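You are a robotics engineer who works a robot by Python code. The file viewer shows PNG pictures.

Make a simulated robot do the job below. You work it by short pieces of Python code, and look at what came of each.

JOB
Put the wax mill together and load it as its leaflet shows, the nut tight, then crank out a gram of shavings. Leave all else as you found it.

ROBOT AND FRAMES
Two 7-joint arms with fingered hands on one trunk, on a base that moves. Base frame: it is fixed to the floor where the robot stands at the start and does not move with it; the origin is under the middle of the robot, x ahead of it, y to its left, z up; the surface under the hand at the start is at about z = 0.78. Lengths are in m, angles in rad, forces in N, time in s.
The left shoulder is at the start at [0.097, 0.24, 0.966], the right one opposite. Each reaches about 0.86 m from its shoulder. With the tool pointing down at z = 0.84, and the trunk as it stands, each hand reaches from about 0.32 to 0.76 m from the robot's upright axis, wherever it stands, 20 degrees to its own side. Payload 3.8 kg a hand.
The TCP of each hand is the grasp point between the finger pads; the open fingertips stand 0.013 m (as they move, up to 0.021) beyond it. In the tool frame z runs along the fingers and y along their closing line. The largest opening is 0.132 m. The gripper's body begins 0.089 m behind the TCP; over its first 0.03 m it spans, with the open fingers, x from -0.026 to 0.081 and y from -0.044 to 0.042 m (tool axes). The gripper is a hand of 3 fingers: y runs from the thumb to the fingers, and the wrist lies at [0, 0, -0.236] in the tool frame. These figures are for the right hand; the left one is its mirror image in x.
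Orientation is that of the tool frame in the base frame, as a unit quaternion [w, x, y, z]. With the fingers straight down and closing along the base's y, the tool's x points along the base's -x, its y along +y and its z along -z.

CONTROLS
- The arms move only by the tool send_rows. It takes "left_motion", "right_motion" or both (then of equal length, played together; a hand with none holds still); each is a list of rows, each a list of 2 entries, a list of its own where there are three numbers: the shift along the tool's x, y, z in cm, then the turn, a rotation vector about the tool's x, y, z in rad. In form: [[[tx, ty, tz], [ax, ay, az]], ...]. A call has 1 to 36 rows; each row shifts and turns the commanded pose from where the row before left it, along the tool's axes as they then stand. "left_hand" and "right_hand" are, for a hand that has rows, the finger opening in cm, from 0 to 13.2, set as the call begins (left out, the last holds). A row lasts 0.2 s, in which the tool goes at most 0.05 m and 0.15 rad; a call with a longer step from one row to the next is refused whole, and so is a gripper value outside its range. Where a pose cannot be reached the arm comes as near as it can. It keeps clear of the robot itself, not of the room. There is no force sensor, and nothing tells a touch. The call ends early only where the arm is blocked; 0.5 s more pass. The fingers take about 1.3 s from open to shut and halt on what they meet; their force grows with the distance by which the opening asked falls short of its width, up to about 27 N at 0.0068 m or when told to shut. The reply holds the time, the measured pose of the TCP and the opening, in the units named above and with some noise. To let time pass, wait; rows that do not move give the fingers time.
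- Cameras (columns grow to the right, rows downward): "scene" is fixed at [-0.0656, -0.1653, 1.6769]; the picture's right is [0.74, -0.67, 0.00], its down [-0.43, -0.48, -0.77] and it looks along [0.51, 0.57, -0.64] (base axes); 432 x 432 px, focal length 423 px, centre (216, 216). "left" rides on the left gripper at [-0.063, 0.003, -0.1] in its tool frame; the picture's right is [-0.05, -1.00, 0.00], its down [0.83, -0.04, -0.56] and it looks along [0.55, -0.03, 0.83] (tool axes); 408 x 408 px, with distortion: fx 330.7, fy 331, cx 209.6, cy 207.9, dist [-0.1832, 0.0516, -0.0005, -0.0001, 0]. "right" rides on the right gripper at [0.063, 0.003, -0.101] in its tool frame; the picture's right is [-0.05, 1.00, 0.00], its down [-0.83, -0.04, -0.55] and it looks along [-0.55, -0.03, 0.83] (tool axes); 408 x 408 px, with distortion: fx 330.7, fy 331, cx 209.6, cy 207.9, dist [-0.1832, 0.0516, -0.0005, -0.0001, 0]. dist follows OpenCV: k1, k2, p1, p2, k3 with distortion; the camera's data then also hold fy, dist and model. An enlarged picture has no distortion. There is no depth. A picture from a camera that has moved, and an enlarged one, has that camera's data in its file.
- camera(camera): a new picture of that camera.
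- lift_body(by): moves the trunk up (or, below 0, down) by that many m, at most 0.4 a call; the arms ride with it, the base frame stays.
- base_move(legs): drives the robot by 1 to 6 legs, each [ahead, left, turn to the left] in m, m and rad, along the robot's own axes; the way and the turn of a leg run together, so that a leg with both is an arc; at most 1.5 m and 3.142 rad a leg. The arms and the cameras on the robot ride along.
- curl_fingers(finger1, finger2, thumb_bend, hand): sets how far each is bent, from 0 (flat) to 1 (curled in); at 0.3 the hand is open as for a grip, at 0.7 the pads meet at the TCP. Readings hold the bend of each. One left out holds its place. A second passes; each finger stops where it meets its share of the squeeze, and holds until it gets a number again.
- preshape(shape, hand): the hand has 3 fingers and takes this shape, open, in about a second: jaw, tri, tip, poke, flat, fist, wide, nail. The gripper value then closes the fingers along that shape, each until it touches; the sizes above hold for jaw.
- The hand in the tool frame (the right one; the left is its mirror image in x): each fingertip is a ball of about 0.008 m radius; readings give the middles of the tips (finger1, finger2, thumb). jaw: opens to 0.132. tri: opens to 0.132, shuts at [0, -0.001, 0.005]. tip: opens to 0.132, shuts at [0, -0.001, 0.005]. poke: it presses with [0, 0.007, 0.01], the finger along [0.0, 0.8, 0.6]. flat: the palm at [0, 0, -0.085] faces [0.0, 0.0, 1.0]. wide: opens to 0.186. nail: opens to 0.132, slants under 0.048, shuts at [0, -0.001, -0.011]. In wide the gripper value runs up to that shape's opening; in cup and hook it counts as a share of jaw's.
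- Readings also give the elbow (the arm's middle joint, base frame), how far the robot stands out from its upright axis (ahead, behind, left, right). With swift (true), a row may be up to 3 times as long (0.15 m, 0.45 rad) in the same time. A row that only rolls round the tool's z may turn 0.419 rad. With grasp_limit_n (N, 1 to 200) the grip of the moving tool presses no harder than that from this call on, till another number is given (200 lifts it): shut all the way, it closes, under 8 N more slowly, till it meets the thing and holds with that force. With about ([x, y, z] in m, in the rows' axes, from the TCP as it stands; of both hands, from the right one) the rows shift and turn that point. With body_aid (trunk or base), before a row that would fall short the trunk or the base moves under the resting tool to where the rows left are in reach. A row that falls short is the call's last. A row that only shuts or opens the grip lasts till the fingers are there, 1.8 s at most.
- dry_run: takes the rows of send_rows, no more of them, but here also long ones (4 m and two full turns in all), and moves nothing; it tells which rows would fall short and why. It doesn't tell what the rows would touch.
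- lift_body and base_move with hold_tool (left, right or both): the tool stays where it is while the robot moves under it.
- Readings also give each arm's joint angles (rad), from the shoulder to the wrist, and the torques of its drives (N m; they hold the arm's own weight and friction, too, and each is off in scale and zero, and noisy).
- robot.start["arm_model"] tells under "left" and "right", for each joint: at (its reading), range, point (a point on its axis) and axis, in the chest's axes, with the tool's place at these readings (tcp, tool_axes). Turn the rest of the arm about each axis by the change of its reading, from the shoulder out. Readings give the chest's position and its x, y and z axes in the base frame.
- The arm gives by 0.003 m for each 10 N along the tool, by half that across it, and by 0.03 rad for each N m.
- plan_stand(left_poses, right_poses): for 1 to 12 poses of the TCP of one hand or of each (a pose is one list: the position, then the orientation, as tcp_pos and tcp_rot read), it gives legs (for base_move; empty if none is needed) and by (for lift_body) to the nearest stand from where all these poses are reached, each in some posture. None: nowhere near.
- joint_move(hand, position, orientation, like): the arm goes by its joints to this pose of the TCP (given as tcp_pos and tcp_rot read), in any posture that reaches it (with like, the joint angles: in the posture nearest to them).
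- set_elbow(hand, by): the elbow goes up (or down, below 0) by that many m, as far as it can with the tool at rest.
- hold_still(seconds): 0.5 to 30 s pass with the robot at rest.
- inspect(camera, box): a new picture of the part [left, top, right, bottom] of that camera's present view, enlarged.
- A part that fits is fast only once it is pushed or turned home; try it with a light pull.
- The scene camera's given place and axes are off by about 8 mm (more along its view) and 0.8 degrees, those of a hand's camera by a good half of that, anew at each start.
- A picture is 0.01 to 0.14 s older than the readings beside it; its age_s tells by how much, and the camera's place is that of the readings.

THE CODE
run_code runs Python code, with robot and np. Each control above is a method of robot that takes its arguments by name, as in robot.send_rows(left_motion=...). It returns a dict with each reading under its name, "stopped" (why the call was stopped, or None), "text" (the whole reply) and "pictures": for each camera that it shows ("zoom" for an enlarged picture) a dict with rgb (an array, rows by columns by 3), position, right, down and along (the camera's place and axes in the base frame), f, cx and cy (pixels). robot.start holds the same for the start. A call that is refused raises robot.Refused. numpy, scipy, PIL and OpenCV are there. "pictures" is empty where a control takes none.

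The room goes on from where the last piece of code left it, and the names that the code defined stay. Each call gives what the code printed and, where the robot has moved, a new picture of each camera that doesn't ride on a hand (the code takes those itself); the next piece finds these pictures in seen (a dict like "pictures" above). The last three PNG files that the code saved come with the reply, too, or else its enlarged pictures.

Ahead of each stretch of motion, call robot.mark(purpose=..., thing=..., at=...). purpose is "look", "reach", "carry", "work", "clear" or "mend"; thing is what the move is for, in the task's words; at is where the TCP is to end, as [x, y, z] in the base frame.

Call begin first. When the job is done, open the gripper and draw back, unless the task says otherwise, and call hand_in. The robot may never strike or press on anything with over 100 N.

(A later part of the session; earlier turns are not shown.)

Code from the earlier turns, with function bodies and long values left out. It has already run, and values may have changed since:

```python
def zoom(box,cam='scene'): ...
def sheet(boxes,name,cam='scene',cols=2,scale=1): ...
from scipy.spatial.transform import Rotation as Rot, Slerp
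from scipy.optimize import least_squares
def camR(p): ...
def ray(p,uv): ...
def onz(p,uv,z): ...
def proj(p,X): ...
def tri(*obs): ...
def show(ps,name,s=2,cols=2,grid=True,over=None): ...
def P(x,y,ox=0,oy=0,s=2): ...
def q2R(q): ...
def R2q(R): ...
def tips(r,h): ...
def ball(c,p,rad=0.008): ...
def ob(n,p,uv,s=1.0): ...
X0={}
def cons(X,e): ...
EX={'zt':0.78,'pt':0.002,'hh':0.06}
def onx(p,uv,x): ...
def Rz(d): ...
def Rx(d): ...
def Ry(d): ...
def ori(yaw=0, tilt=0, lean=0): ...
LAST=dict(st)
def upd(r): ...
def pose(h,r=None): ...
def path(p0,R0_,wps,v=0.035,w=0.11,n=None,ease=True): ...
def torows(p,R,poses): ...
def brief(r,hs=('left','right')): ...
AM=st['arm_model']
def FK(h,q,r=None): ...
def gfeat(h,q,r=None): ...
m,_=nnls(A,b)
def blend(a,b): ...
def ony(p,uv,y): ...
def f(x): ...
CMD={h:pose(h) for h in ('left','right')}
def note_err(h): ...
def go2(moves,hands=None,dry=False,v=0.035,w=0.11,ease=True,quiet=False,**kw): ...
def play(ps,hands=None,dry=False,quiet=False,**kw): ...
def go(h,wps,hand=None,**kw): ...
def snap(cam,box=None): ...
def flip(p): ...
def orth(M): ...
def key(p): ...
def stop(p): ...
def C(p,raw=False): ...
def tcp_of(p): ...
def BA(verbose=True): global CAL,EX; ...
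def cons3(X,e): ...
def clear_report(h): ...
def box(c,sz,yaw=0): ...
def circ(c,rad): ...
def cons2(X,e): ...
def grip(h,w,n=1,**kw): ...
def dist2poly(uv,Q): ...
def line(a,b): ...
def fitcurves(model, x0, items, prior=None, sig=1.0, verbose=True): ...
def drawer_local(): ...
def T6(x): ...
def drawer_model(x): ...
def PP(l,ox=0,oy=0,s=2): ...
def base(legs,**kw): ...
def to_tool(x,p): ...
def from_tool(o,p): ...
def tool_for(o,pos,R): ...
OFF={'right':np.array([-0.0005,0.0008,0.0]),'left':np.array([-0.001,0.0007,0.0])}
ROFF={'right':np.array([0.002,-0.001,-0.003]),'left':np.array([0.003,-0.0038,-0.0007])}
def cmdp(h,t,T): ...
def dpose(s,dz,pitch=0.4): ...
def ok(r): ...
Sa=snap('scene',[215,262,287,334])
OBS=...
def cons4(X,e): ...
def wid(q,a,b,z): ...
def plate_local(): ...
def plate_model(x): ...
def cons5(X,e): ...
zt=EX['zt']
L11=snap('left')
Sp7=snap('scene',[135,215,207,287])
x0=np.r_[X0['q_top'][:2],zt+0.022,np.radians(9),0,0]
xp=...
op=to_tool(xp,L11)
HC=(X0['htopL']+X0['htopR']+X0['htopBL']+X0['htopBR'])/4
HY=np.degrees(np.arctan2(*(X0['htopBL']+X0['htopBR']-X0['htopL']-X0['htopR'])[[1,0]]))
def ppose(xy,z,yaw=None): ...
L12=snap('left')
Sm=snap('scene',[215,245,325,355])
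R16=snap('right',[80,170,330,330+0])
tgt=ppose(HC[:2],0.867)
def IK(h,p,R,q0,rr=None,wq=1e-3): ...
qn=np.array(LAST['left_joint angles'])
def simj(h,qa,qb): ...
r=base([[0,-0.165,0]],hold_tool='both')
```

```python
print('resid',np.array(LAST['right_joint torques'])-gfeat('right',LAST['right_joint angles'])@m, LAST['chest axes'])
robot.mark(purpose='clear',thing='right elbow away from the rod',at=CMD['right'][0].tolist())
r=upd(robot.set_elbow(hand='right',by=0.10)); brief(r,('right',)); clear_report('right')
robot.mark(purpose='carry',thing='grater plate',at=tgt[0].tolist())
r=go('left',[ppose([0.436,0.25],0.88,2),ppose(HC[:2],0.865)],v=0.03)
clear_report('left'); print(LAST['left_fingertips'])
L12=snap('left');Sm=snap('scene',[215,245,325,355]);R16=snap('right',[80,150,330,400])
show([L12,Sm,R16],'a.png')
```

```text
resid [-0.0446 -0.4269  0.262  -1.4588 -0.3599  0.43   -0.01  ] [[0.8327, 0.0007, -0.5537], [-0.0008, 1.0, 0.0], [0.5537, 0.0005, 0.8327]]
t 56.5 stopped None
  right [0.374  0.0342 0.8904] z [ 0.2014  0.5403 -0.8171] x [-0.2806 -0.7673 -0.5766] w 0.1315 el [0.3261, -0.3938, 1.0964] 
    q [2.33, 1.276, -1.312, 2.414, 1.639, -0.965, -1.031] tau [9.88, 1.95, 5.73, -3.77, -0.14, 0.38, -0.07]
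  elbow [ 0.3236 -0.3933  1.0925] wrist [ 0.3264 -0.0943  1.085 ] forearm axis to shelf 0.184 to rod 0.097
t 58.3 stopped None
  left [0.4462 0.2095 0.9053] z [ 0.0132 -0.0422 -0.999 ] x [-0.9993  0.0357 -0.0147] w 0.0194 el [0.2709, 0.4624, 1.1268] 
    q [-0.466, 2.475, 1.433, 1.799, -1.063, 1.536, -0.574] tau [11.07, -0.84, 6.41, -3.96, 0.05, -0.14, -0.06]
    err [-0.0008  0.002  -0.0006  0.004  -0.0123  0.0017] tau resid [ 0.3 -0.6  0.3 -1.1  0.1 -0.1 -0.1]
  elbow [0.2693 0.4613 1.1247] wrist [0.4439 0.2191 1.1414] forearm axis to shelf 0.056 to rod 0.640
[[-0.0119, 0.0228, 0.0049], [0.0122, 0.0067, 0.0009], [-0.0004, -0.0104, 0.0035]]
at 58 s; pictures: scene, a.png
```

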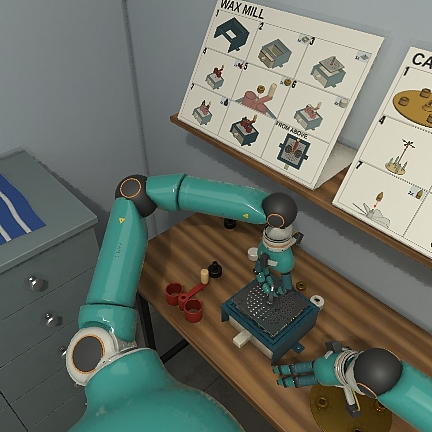

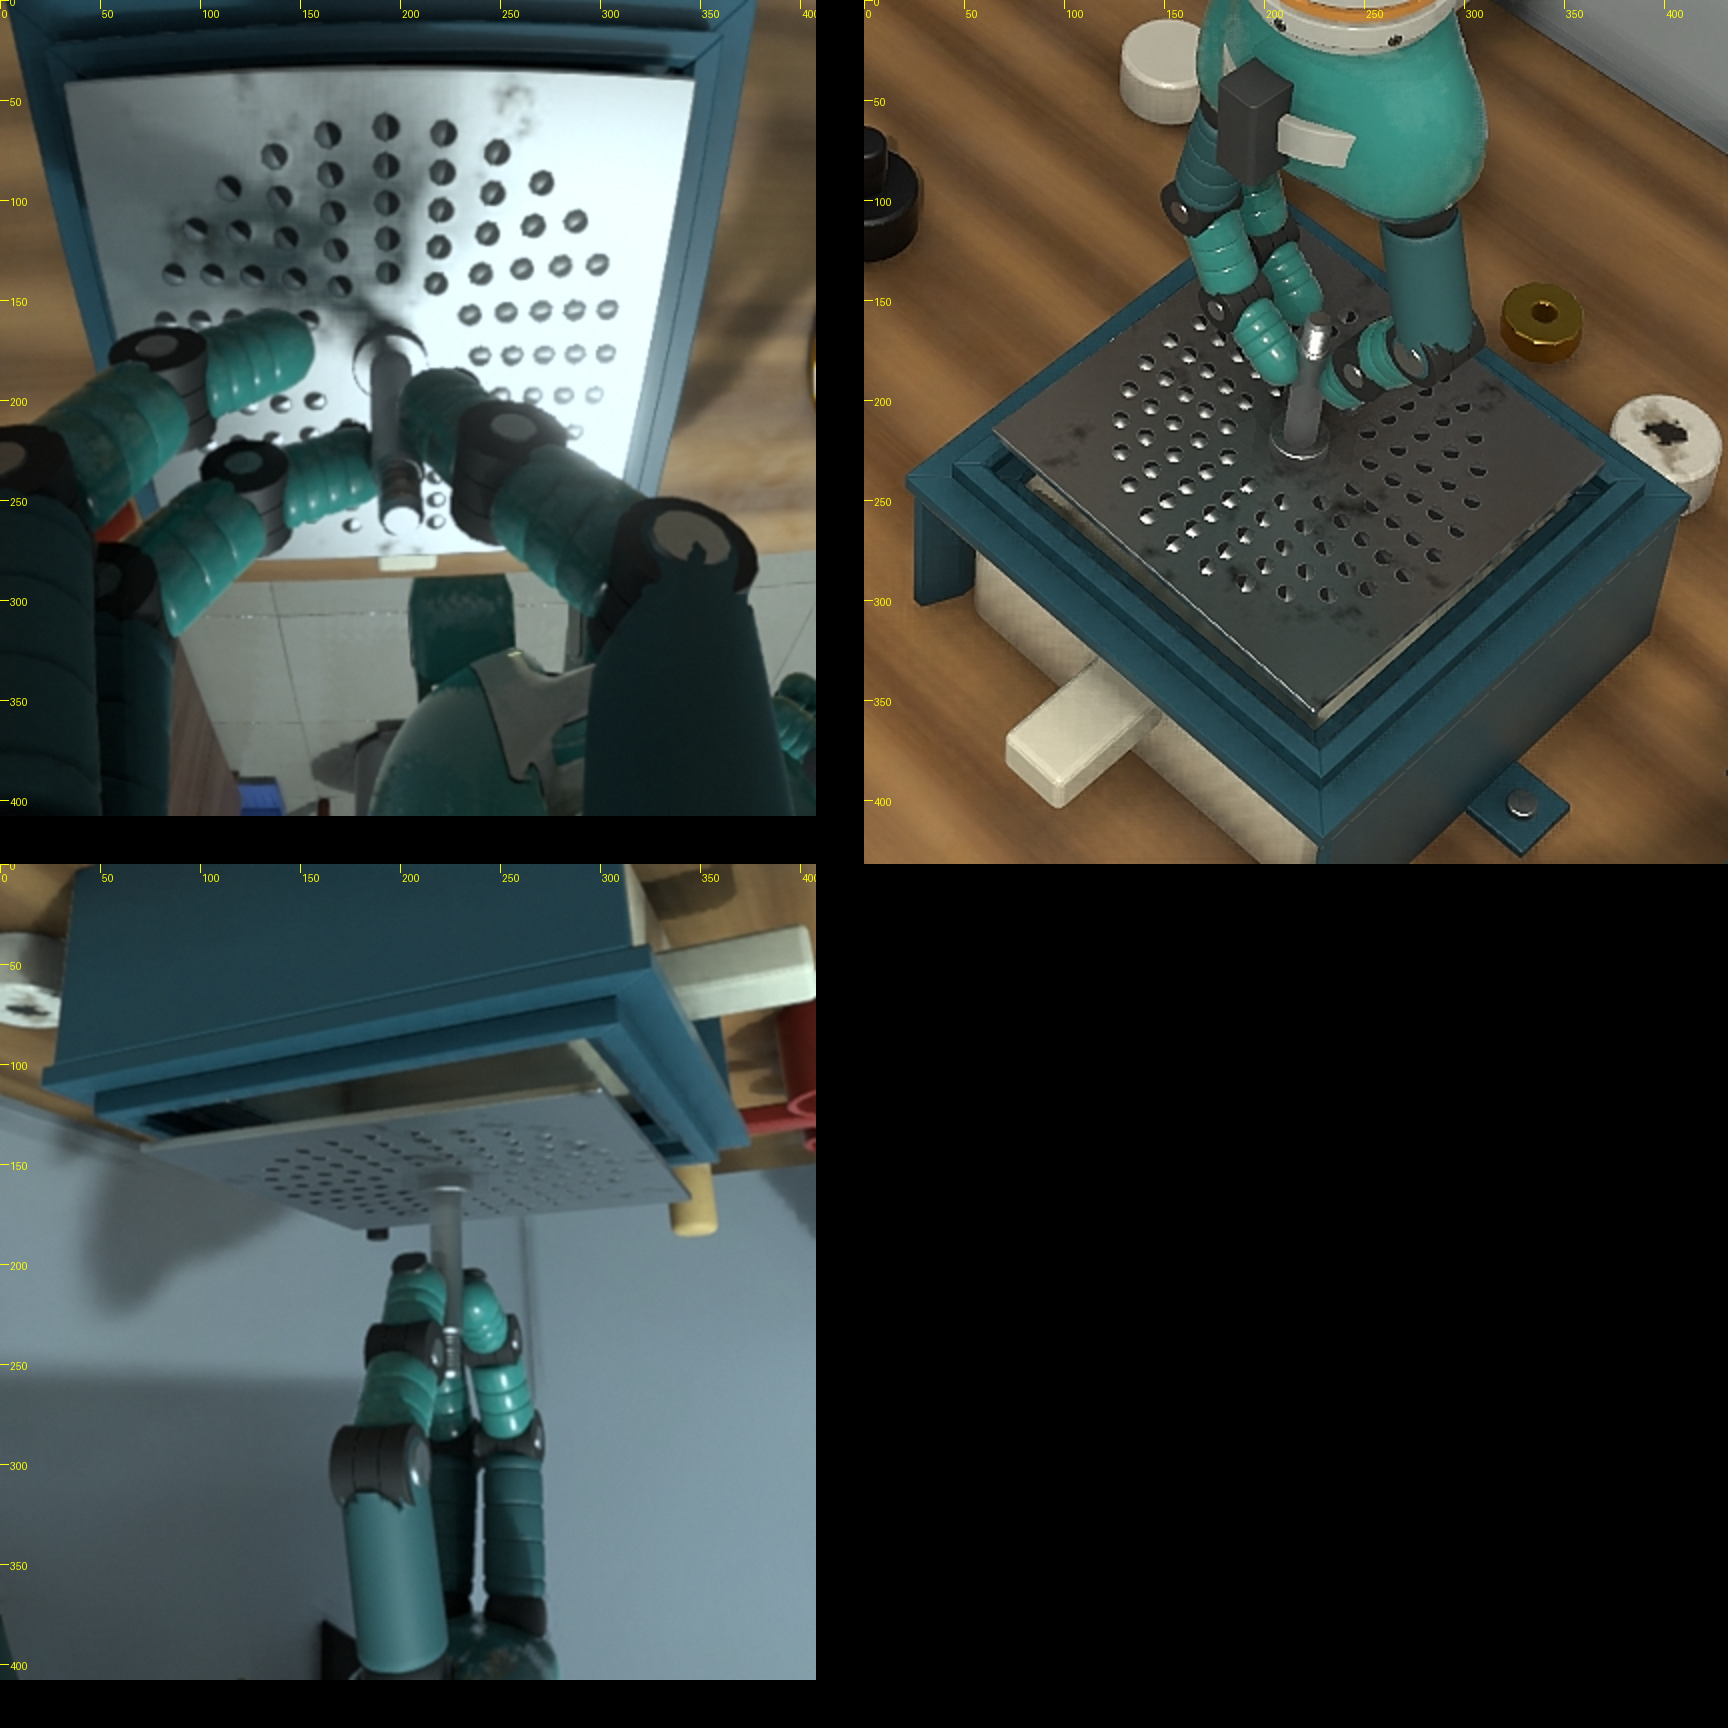

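```python
OBS=[o for o in OBS if not (o[0]=='riBL' and o[1] is Sa)]
for n,q in [('htopR',(653,965)),('htopBR',(41,1086)),('roBR',(95,1114)),('roFR',(617,1020)),('htopL',(750,1145)),('roFL',(719,1162))]: ob(n,R16,P(*q,0,864),0.8)
R16f=snap('right'); L12a=snap('left',[0,0,110,110]);L12b=snap('left',[298,0,408,110])
show([C(L12a),C(L12b)],'a.png',over=[np.array([X0[t+n] for n in('FL','BL','BR','FR','FL')]) for t in('ro','ri')])
sd=BA()
xp=fitcurves(plate_model,np.r_[HC[:2],0.865,np.radians(HY),0,0],[(L12,'fl',PP([(65,87)])),(L12,'fr',PP([(695,78)])),(L12,'top',PP([(402,520)])),(L12,'N',PP([(280,557),(480,550)])),
   (Sm,'nl',PP([(993,430)],864)),(Sm,'nr',PP([(1314,710)],864)),(Sm,'fr',PP([(1603,462)],864)),(Sm,'top',PP([(1320,319)],864)),
   (R16,'nr',PP([(602,1092)],0,864)),(R16,'fr',PP([(140,1151)],0,864)),(R16,'fl',PP([(357,1229)],0,864)),(R16,'nl',PP([(692,1197)],0,864))])
HC=(X0['htopL']+X0['htopR']+X0['htopBL']+X0['htopBR'])/4
print(np.degrees(xp[3:]),xp[:3]-HC,HY)
```

```text
cost 98.05710844685191 607 297
scene [-0.0179 -0.0122 -0.0043  0.0059  0.0013 -0.0136] sd [0.0022 0.002  0.0015 0.0022 0.0024 0.0013]
left [ 0.0035  0.0105 -0.0032  0.0047 -0.003  -0.0056] sd [0.0031 0.0025 0.002  0.0011 0.0011 0.0008]
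right [-0.0146  0.0019 -0.0014 -0.0005 -0.0051 -0.0063] sd [0.0014 0.0016 0.0012 0.0005 0.0008 0.0006]
{'zt': (0.7807, 0.0009), 'pt': (0.0023, 0.0006), 'hh': (0.0677, 0.0004), 'hr': (0.0067, 0.0002), 'wo': (0.1488, 0.0003), 'wi': (0.1363, 0.0004)}
fit [0.4389 0.2083 0.8652 0.0166 0.0139 0.0172] 
 sd [0.0002 0.0002 0.0003 0.0029 0.0039 0.0039] rms 0.81 max 1.5
[0.9509 0.7967 0.9883] [-0.0003  0.0011  0.0168] 1.539329318764898
at 58 s; pictures: a.png
```

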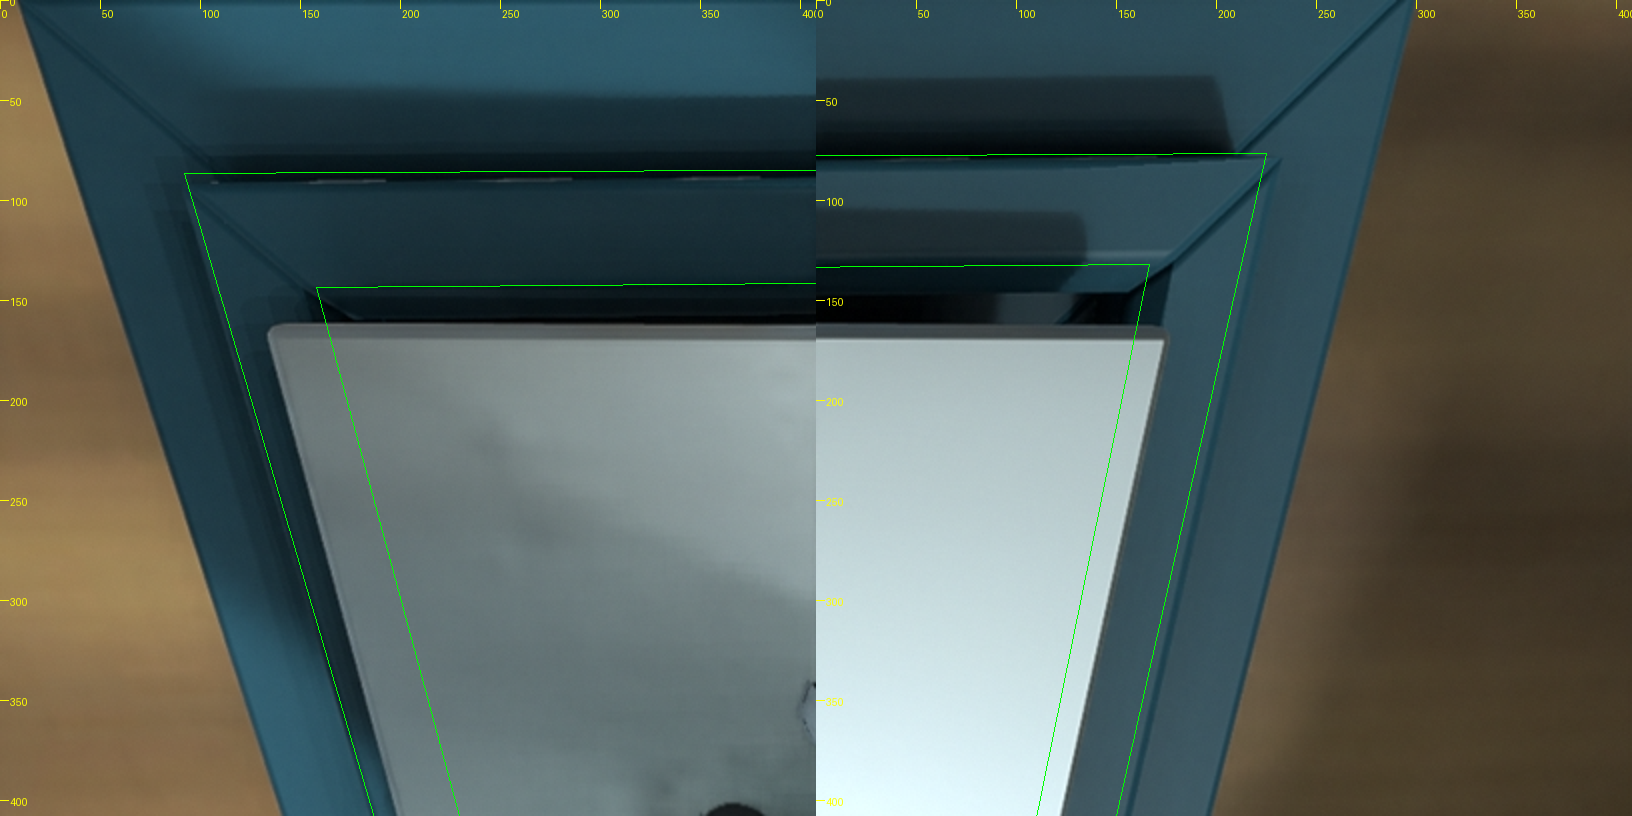

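```python
def corr(h,obj_p,obj_R,new_p,new_R):
    D=new_R@obj_R.T; p,T=CMD[h]; return (np.array(new_p)+D@(p-obj_p),D@T)
a,A=T6(xp)
ps=[corr('left',a,A,[HC[0],HC[1]+0.0002,z],Rz(HY)) for z in (0.8615,0.856,0.851,0.8485)]
r=play({'left':ps})
L13=snap('left');Sm2=snap('scene',[215,245,325,355]);R17=snap('right',[80,150,330,400])
show([L13,Sm2,R17],'a.png')
```

```text
t 59.6 stopped None
  left [0.4453 0.2114 0.8894] z [ 0.025  -0.0644 -0.9976] x [-0.9992  0.0292 -0.0269] w 0.0229 el [0.267, 0.4715, 1.1187] 
    q [-0.483, 2.449, 1.415, 1.848, -1.087, 1.477, -0.557] tau [10.77, -0.09, 6.11, -3.29, 0.12, -0.48, -0.07]
    err [-0.0014  0.0041  0.0001 -0.0013 -0.0095 -0.0023] tau resid [ 0.2  0.1  0.  -0.5  0.1 -0.5 -0.1]
at 60 s; pictures: scene, a.png
```

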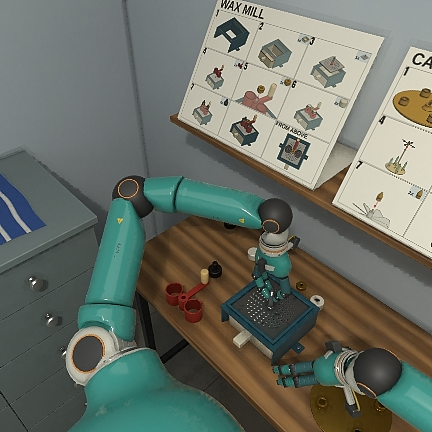

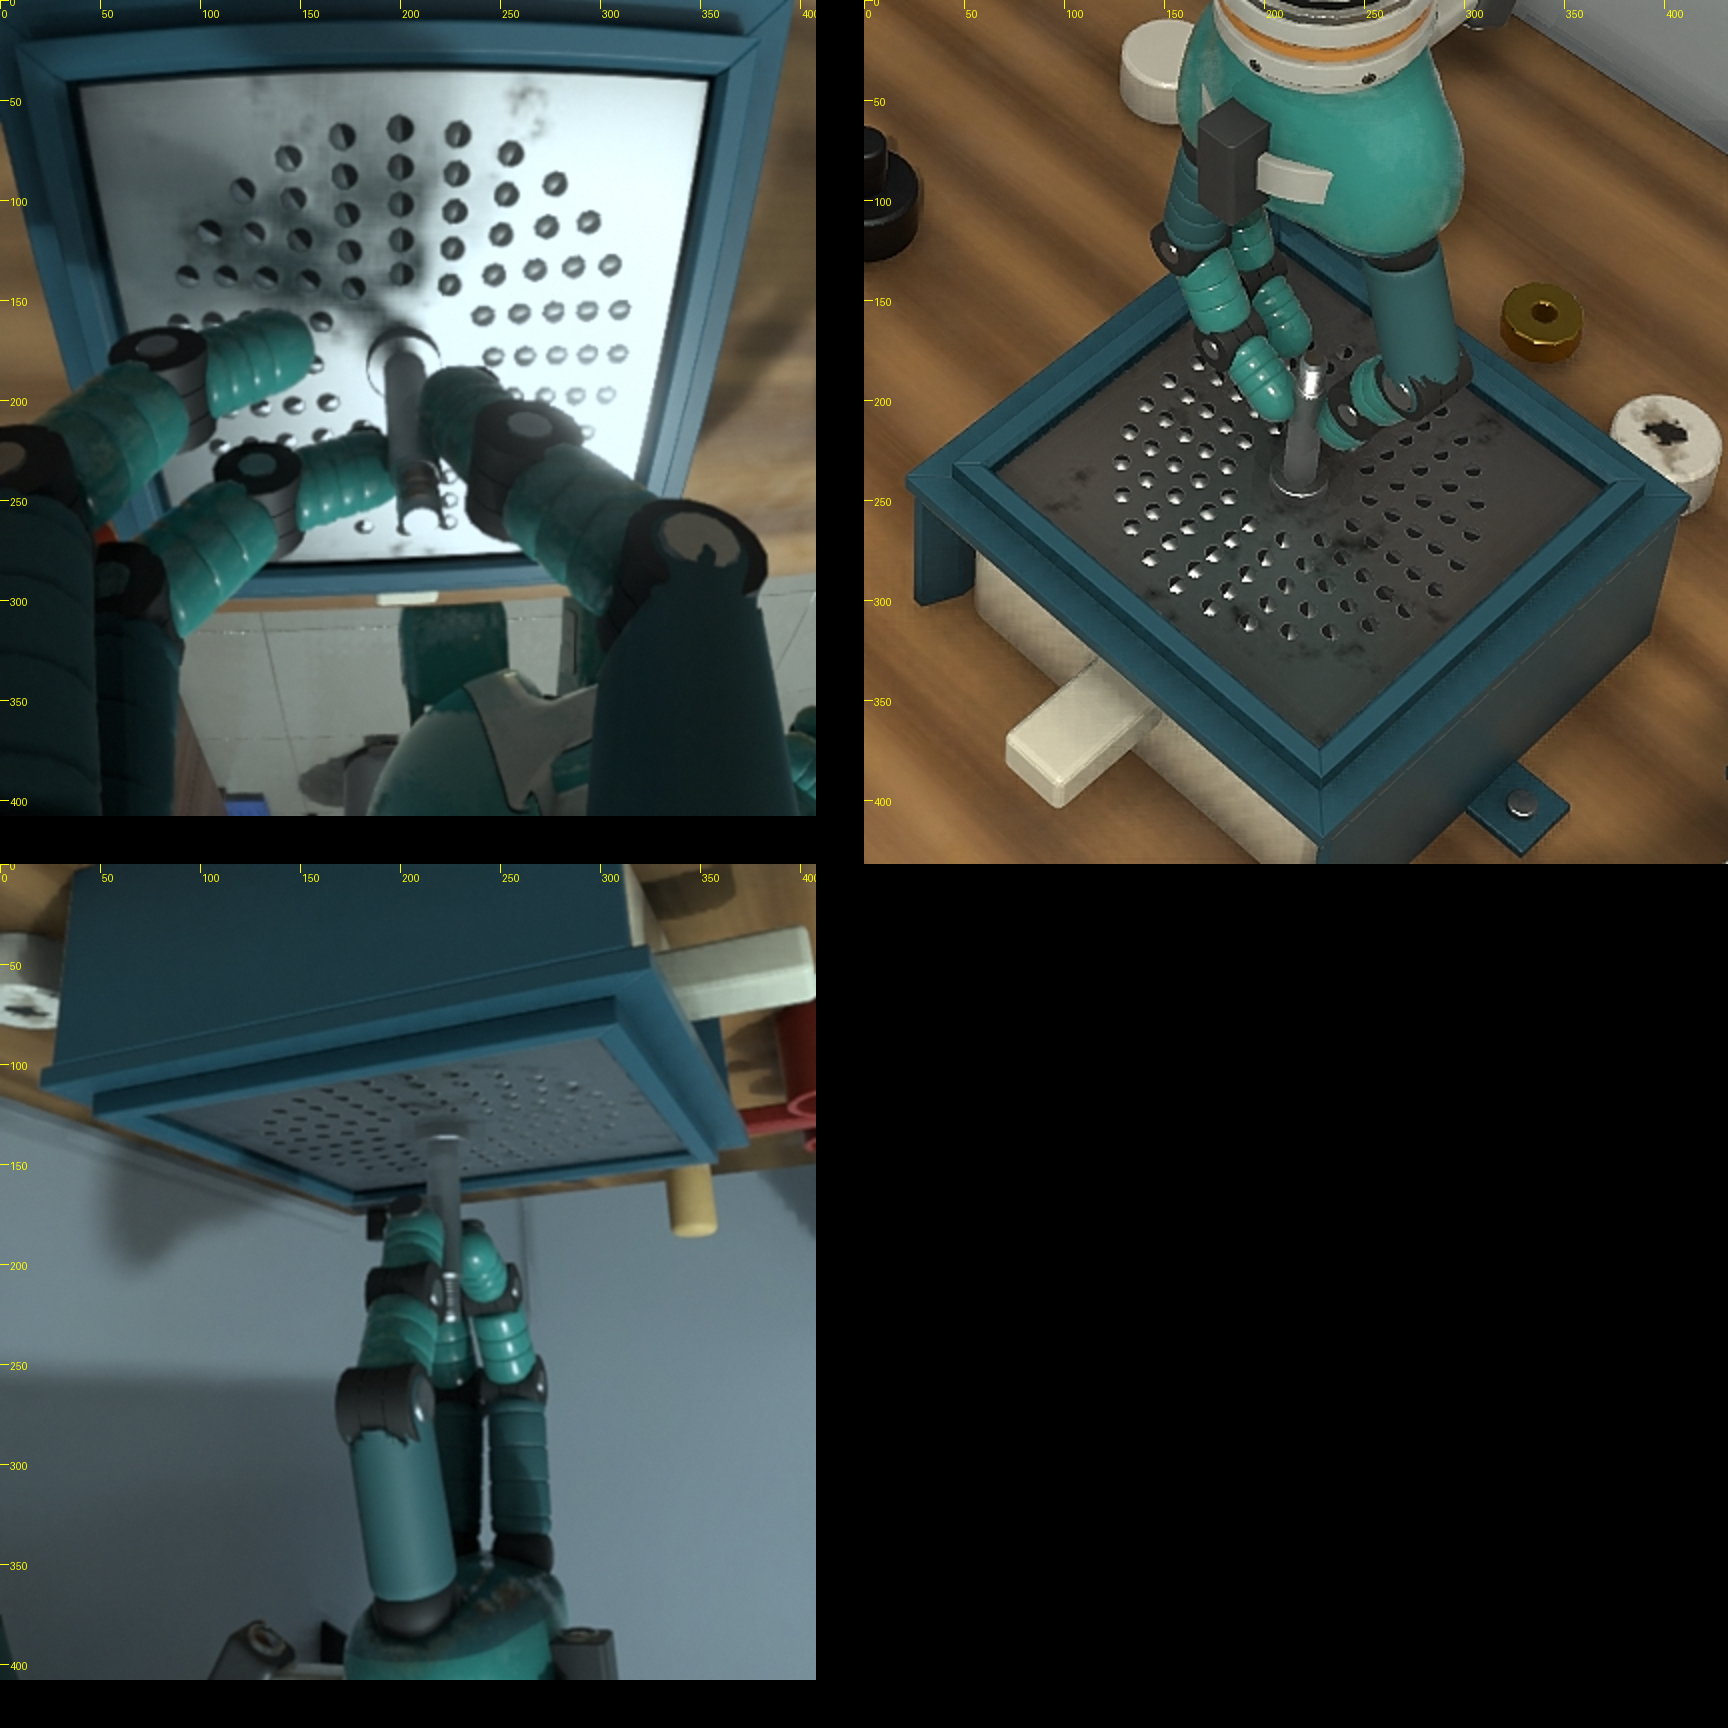

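```python
OFF['left']=np.array([-0.001,0.002,-0.0003]);ROFF['left']=np.array([0.003,-0.009,-0.001])
robot.mark(purpose='clear',thing='grater plate',at=[0.43,0.22,0.935])
p0,T0=CMD['left']
r=play({'left':[(p0,T0)]},{'left':4.5},quiet=True)
RYAW=2.35; hub=X0['hub0']
robot.mark(purpose='reach',thing='rotor with crank',at=[hub[0],hub[1],0.81])
r=go('left',[cmdp('left',[0.435,0.213,0.925],ori(1,0)),cmdp('left',[0.39,0.27,0.94],ori(2,0)),cmdp('left',[0.325,0.37,0.90],ori(RYAW,0)),cmdp('left',[hub[0],hub[1]-0.0007,0.855],ori(RYAW,0))],hand=13.2,v=0.04)
clear_report('left');clear_report('right')
L14=snap('left');Sm3=snap('scene',[235,262,307,334]);R18=snap('right',[170,200,270,300]);R18f=snap('right',[80,150,330,400])
show([L14,Sm3,R18,R18f],'a.png')
```

```text
t 63.4 stopped None
  left [0.3132 0.3848 0.8535] z [-0.004  -0.0001 -1.    ] x [-0.9993 -0.038   0.004 ] w 0.1318 el [0.1004, 0.5925, 1.0426] 
    q [-0.365, 1.756, 1.307, 2.304, -1.197, 1.702, -0.67] tau [2.66, 3.72, 4.79, -3.1, -0.06, -0.05, -0.06]
    err [-0.0011  0.0009 -0.0018  0.0029 -0.005  -0.004 ] tau resid [-1.1 -0.9 -0.5 -1.  -0.1 -0.  -0.1]
  elbow [0.102  0.5916 1.041 ] wrist [0.3138 0.3864 1.0899] forearm axis to shelf 0.194 to rod 0.813
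  elbow [ 0.3241 -0.3923  1.0877] wrist [ 0.327  -0.0932  1.0845] forearm axis to shelf 0.183 to rod 0.097
at 63 s; pictures: scene, a.png
```

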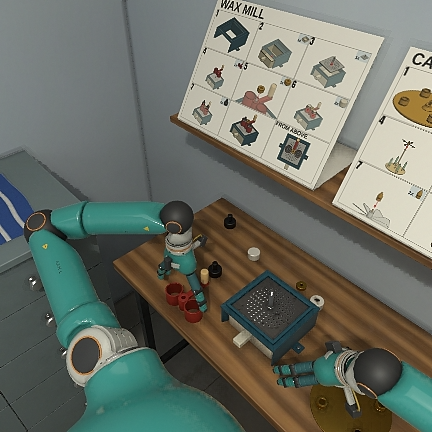

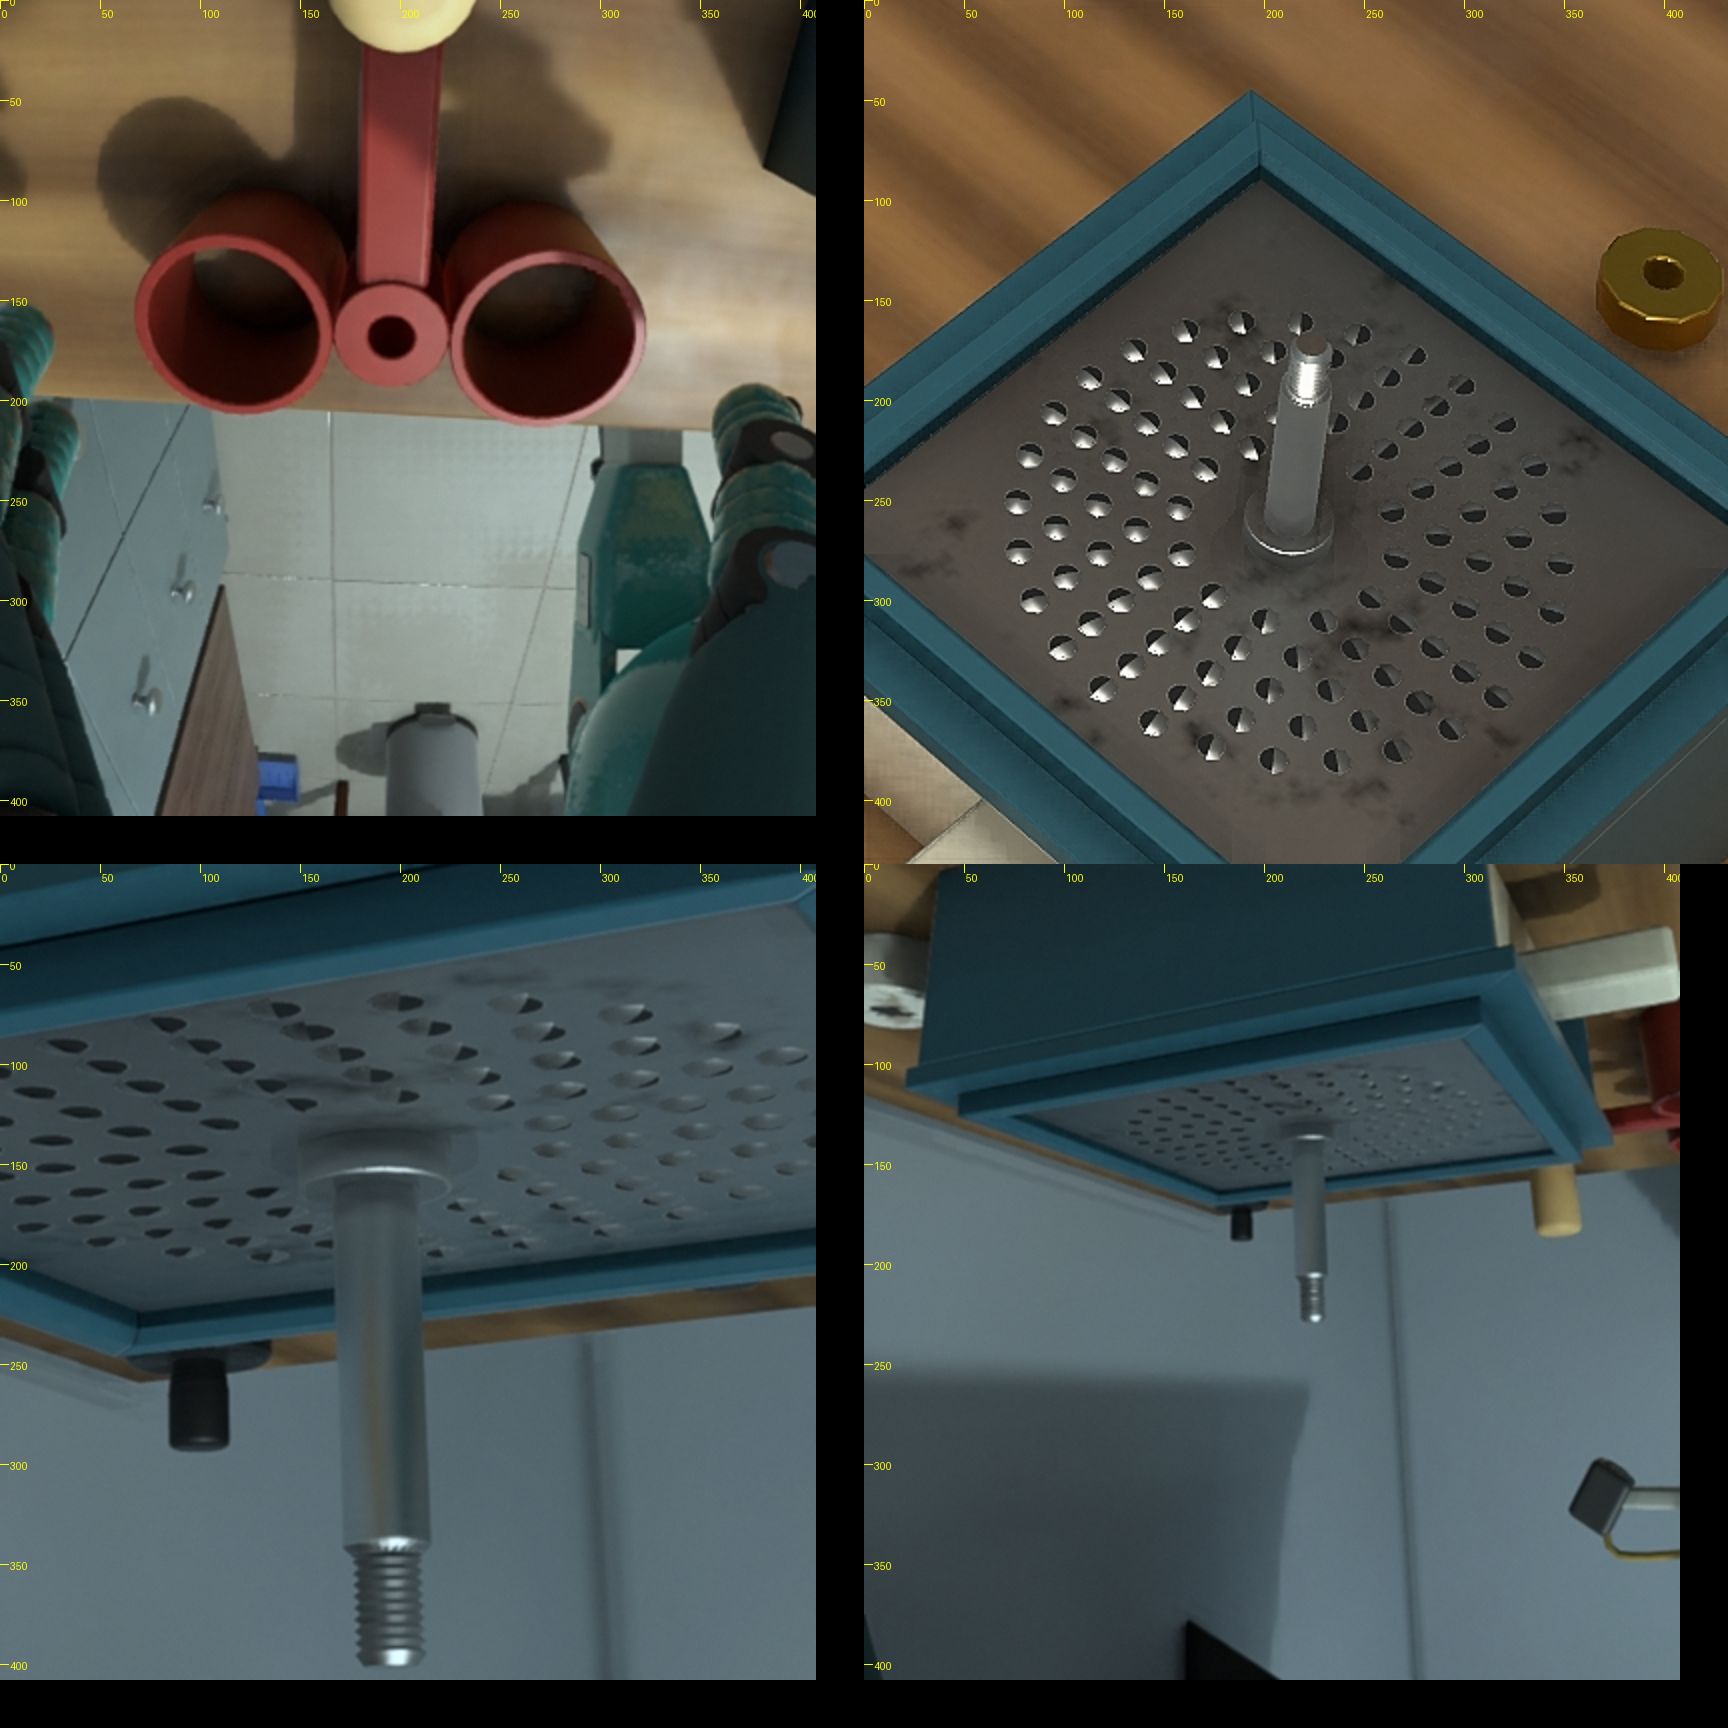

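```python
qn=np.array(LAST['left_joint angles']); pn,Rn,_,_=FK('left',qn)
for j1 in (2.0,2.3,2.6):
    g=qn.copy(); g[0]=j1; g[1]=1.95; g[2]=qn[2]-(j1-qn[0])
    q,e=IK('left',pn,Rn,g,wq=np.array([1e-2,1e-4,1e-4,1e-4,1e-4,1e-4,1e-4])); print(j1,q,e); simj('left',qn,q)
L14a=snap('left',[60,80,330,240])
ob('hub0',L14,P(391,337),0.6);ob('cupL0',L14,P(234,323),0.7);ob('cupR0',L14,P(548,338),0.7);ob('hfootL',L14,P(763,166),0.7)
ob('post',Sm3,P(1312,346,864));ob('post',R18,P(391,1664,0,864),1.5);ob('collar',Sm3,P(1289,522,864),1.5);ob('collar',R18,P(376,1189,0,864),1.5)
for n,q in [('htopR',(1517,965)),('htopBR',(905,1086)),('roBR',(958,1114)),('roFR',(1481,1020)),('htopL',(1613,1145)),('roFL',(1583,1162))]: ob(n,R18f,P(*q,864,864),0.8)
def cons6(X,e): return list((X['post']-X['collar'])[:2]/0.0004)+[(X['post'][2]-X['htopL'][2]-(X['post0'][2]-e['zt']))/0.0005]
CONS=[cons,cons2,cons3,cons4,cons5,cons6]
sd=BA(); zt=EX['zt']
for n in ('post','collar','hub0','cupL0','cupR0','htopL'): print(n,X0[n],sd[n])
t,T=tcp_of(L14); print('hub in tool',T.T@(X0['hub0']-t),t-CMD['left'][0])
def onpost(p,uv):
    o,d=ray(p,uv); c=X0['post'][:2]; s=(c-o[:2])@d[:2]/(d[:2]@d[:2]); return o+s*d
print('shoulder',onpost(C(R18),P(387,1547,0,864)),'thread start',onpost(C(R18),P(387,1556,0,864)),'pitch',onpost(C(R18),P(360,1650,0,864))[2]-onpost(C(R18),P(360,1561,0,864))[2])
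```

```text
2.0 [ 2.      2.1318 -1.1342  2.414  -1.1401  1.5648 -0.7425] 2.7244348923851273e-08
  0.00 [0.313 0.386 0.854] z [-0.  0. -1.] el [0.1  0.59 1.04] wr [0.314 0.386 1.09 ]
  0.12 [0.318 0.37  0.844] z [-0.02  0.   -1.  ] el [0.12 0.59 1.04] wr [0.322 0.369 1.081]
  0.25 [0.322 0.36  0.84 ] z [-0.03  0.03 -1.  ] el [0.14 0.58 1.05] wr [0.329 0.354 1.076]
  0.38 [0.326 0.357 0.839] z [-0.03  0.06 -1.  ] el [0.15 0.58 1.06] wr [0.333 0.344 1.075]
  0.50 [0.328 0.361 0.842] z [-0.03  0.09 -1.  ] el [0.15 0.57 1.07] wr [0.334 0.34  1.078]
  0.62 [0.328 0.37  0.847] z [-0.02  0.11 -0.99] el [0.14 0.57 1.09] wr [0.333 0.344 1.082]
  0.75 [0.325 0.379 0.852] z [-0.02  0.1  -0.99] el [0.12 0.57 1.09] wr [0.329 0.354 1.087]
  0.88 [0.32  0.386 0.855] z [-0.01  0.07 -1.  ] el [0.1  0.57 1.09] wr [0.322 0.37  1.09 ]
  1.00 [0.313 0.386 0.854] z [-0.  0. -1.] el [0.09 0.58 1.08] wr [0.314 0.386 1.09 ]
2.3 [ 2.3     2.1141 -1.4117  2.4198 -1.1803  1.625  -0.7155] 1.7653347016900005e-08
  0.00 [0.313 0.386 0.854] z [-0.  0. -1.] el [0.1  0.59 1.04] wr [0.314 0.386 1.09 ]
  0.12 [0.319 0.371 0.844] z [-0.02  0.01 -1.  ] el [0.12 0.59 1.04] wr [0.323 0.369 1.08 ]
  0.25 [0.324 0.363 0.84 ] z [-0.02  0.04 -1.  ] el [0.14 0.58 1.05] wr [0.33  0.354 1.076]
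  0.38 [0.328 0.362 0.841] z [-0.02  0.08 -1.  ] el [0.15 0.58 1.06] wr [0.334 0.344 1.076]
  0.50 [0.331 0.368 0.845] z [-0.02  0.11 -0.99] el [0.15 0.57 1.07] wr [0.335 0.341 1.08 ]
  0.62 [0.331 0.378 0.851] z [-0.01  0.13 -0.99] el [0.14 0.57 1.08] wr [0.333 0.347 1.085]
  0.75 [0.327 0.387 0.856] z [-0.01  0.12 -0.99] el [0.12 0.57 1.09] wr [0.329 0.358 1.091]
  0.88 [0.32  0.391 0.857] z [-0.    0.08 -1.  ] el [0.11 0.58 1.08] wr [0.321 0.372 1.093]
  1.00 [0.313 0.386 0.854] z [-0.  0. -1.] el [0.09 0.58 1.06] wr [0.314 0.386 1.09 ]
2.6 [ 2.6     2.1131 -1.6934  2.4202 -1.2187  1.6813 -0.6935] 1.4681065074817234e-08
  0.00 [0.313 0.386 0.854] z [-0.  0. -1.] el [0.1  0.59 1.04] wr [0.314 0.386 1.09 ]
  0.12 [0.32  0.372 0.844] z [-0.02  0.01 -1.  ] el [0.12 0.59 1.04] wr [0.323 0.369 1.08 ]
  0.25 [0.326 0.366 0.841] z [-0.02  0.05 -1.  ] el [0.14 0.58 1.04] wr [0.331 0.353 1.077]
  0.38 [0.331 0.368 0.843] z [-0.02  0.1  -0.99] el [0.15 0.58 1.06] wr [0.335 0.344 1.078]
  0.50 [0.334 0.376 0.849] z [-0.01  0.14 -0.99] el [0.15 0.57 1.07] wr [0.336 0.343 1.083]
  0.62 [0.333 0.387 0.857] z [-0.    0.16 -0.99] el [0.14 0.57 1.08] wr [0.334 0.35  1.09 ]
  0.75 [0.328 0.395 0.861] z [ 0.    0.14 -0.99] el [0.12 0.58 1.08] wr [0.328 0.362 1.095]
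  0.88 [0.321 0.396 0.86 ] z [ 0.    0.09 -1.  ] el [0.11 0.58 1.07] wr [0.32  0.376 1.096]
  1.00 [0.313 0.386 0.854] z [-0.  0. -1.] el [0.1  0.59 1.05] wr [0.314 0.386 1.09 ]
cost 105.56078935650275 650 315
scene [-0.0173 -0.0129 -0.0043  0.0066  0.0019 -0.0138] sd [0.0021 0.0019 0.0014 0.0021 0.0023 0.0012]
left [ 0.0041  0.0104 -0.0037  0.0044 -0.0028 -0.0056] sd [0.003  0.0024 0.0019 0.0009 0.001  0.0008]
right [-0.0146  0.0023 -0.0015 -0.0006 -0.0052 -0.0062] sd [0.0013 0.0016 0.0011 0.0005 0.0008 0.0006]
{'zt': (0.7805, 0.0009), 'pt': (0.0024, 0.0005), 'hh': (0.0677, 0.0004), 'hr': (0.0067, 0.0002), 'wo': (0.1488, 0.0003), 'wi': (0.1363, 0.0004)}
post [0.4384 0.206  0.9105] [0.0005 0.0007 0.0008]
collar [0.4383 0.2059 0.8568] [0.0006 0.0007 0.001 ]
hub0 [0.313  0.3866 0.8203] [0.0005 0.0007 0.0009]
cupL0 [0.3122 0.4234 0.8194] [0.0006 0.0008 0.0009]
cupR0 [0.3151 0.3495 0.8194] [0.0005 0.0007 0.0009]
htopL [0.3523 0.2897 0.8483] [0.0004 0.0005 0.0008]
hub in tool [-0.0005  0.0008  0.0339] [-0.0017  0.0019 -0.0011]
shoulder [0.4385 0.206  0.8979] thread start [0.4385 0.206  0.8989] pitch 0.009579686868013026
at 63 s; pictures: 222_zoom.png
```

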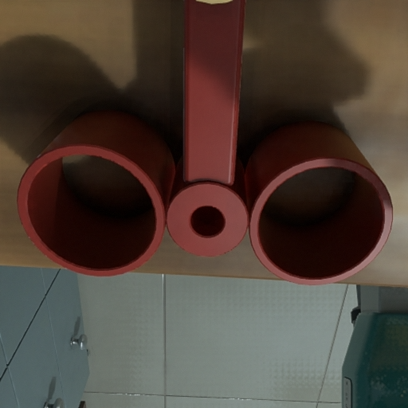

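```python
p0,T0=CMD['left']
pg=p0+np.array([0.001,0,0]); pg[2]=0.8105
r=go('left',[(pg,T0)],v=0.02,quiet=True)
r=grip('left',0.0)
print(LAST['left_fingertips'],LAST['left_bend'])
L15=snap('left');Sr=snap('scene',[150,255,230,335])
robot.mark(purpose='carry',thing='rotor with crank',at=[0.438,0.206,0.885])
if 0.10<LAST['left_grip_width']<0.128:
    r=go('left',[(pg+[0,0.002,0.06],T0)],v=0.025)
L16=snap('left');Sr2=snap('scene',[150,240,230,320])
show([L15,Sr,L16,Sr2],'a.png')
```

```text
t 66.6 stopped None
  left [0.3139 0.3858 0.8103] z [-0.004   0.0019 -1.    ] x [-0.9993 -0.038   0.004 ] w 0.1113 el [0.0973, 0.5886, 1.0395] 
    q [-0.513, 1.754, 1.285, 2.346, -1.306, 1.564, -0.679] tau [3.14, 3.0, 5.15, -2.22, 0.07, 0.01, 0.07]
    err [-0.0014  0.0019 -0.0002  0.0049 -0.005  -0.004 ] tau resid [-0.6 -0.2 -0.3 -0.6  0.1  0.   0.1]
[[-0.0125, 0.0607, 0.0052], [0.0126, 0.064, 0.0062], [0.0002, -0.0632, 0.0059]] [0.38, 0.36, 0.36]
t 68.0 stopped None
  left [0.3145 0.3893 0.8692] z [-0.004  -0.0001 -1.    ] x [-0.9993 -0.038   0.004 ] w 0.1114 el [0.107, 0.5889, 1.046] 
    q [-0.405, 1.765, 1.4, 2.269, -1.162, 1.744, -0.682] tau [3.37, 3.54, 4.98, -3.04, 0.02, 0.02, -0.04]
    err [-0.0008  0.0034 -0.0013  0.0029 -0.005  -0.004 ] tau resid [-0.4 -0.7 -0.4 -0.8  0.   0.  -0. ]
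at 68 s; pictures: scene, a.png
```

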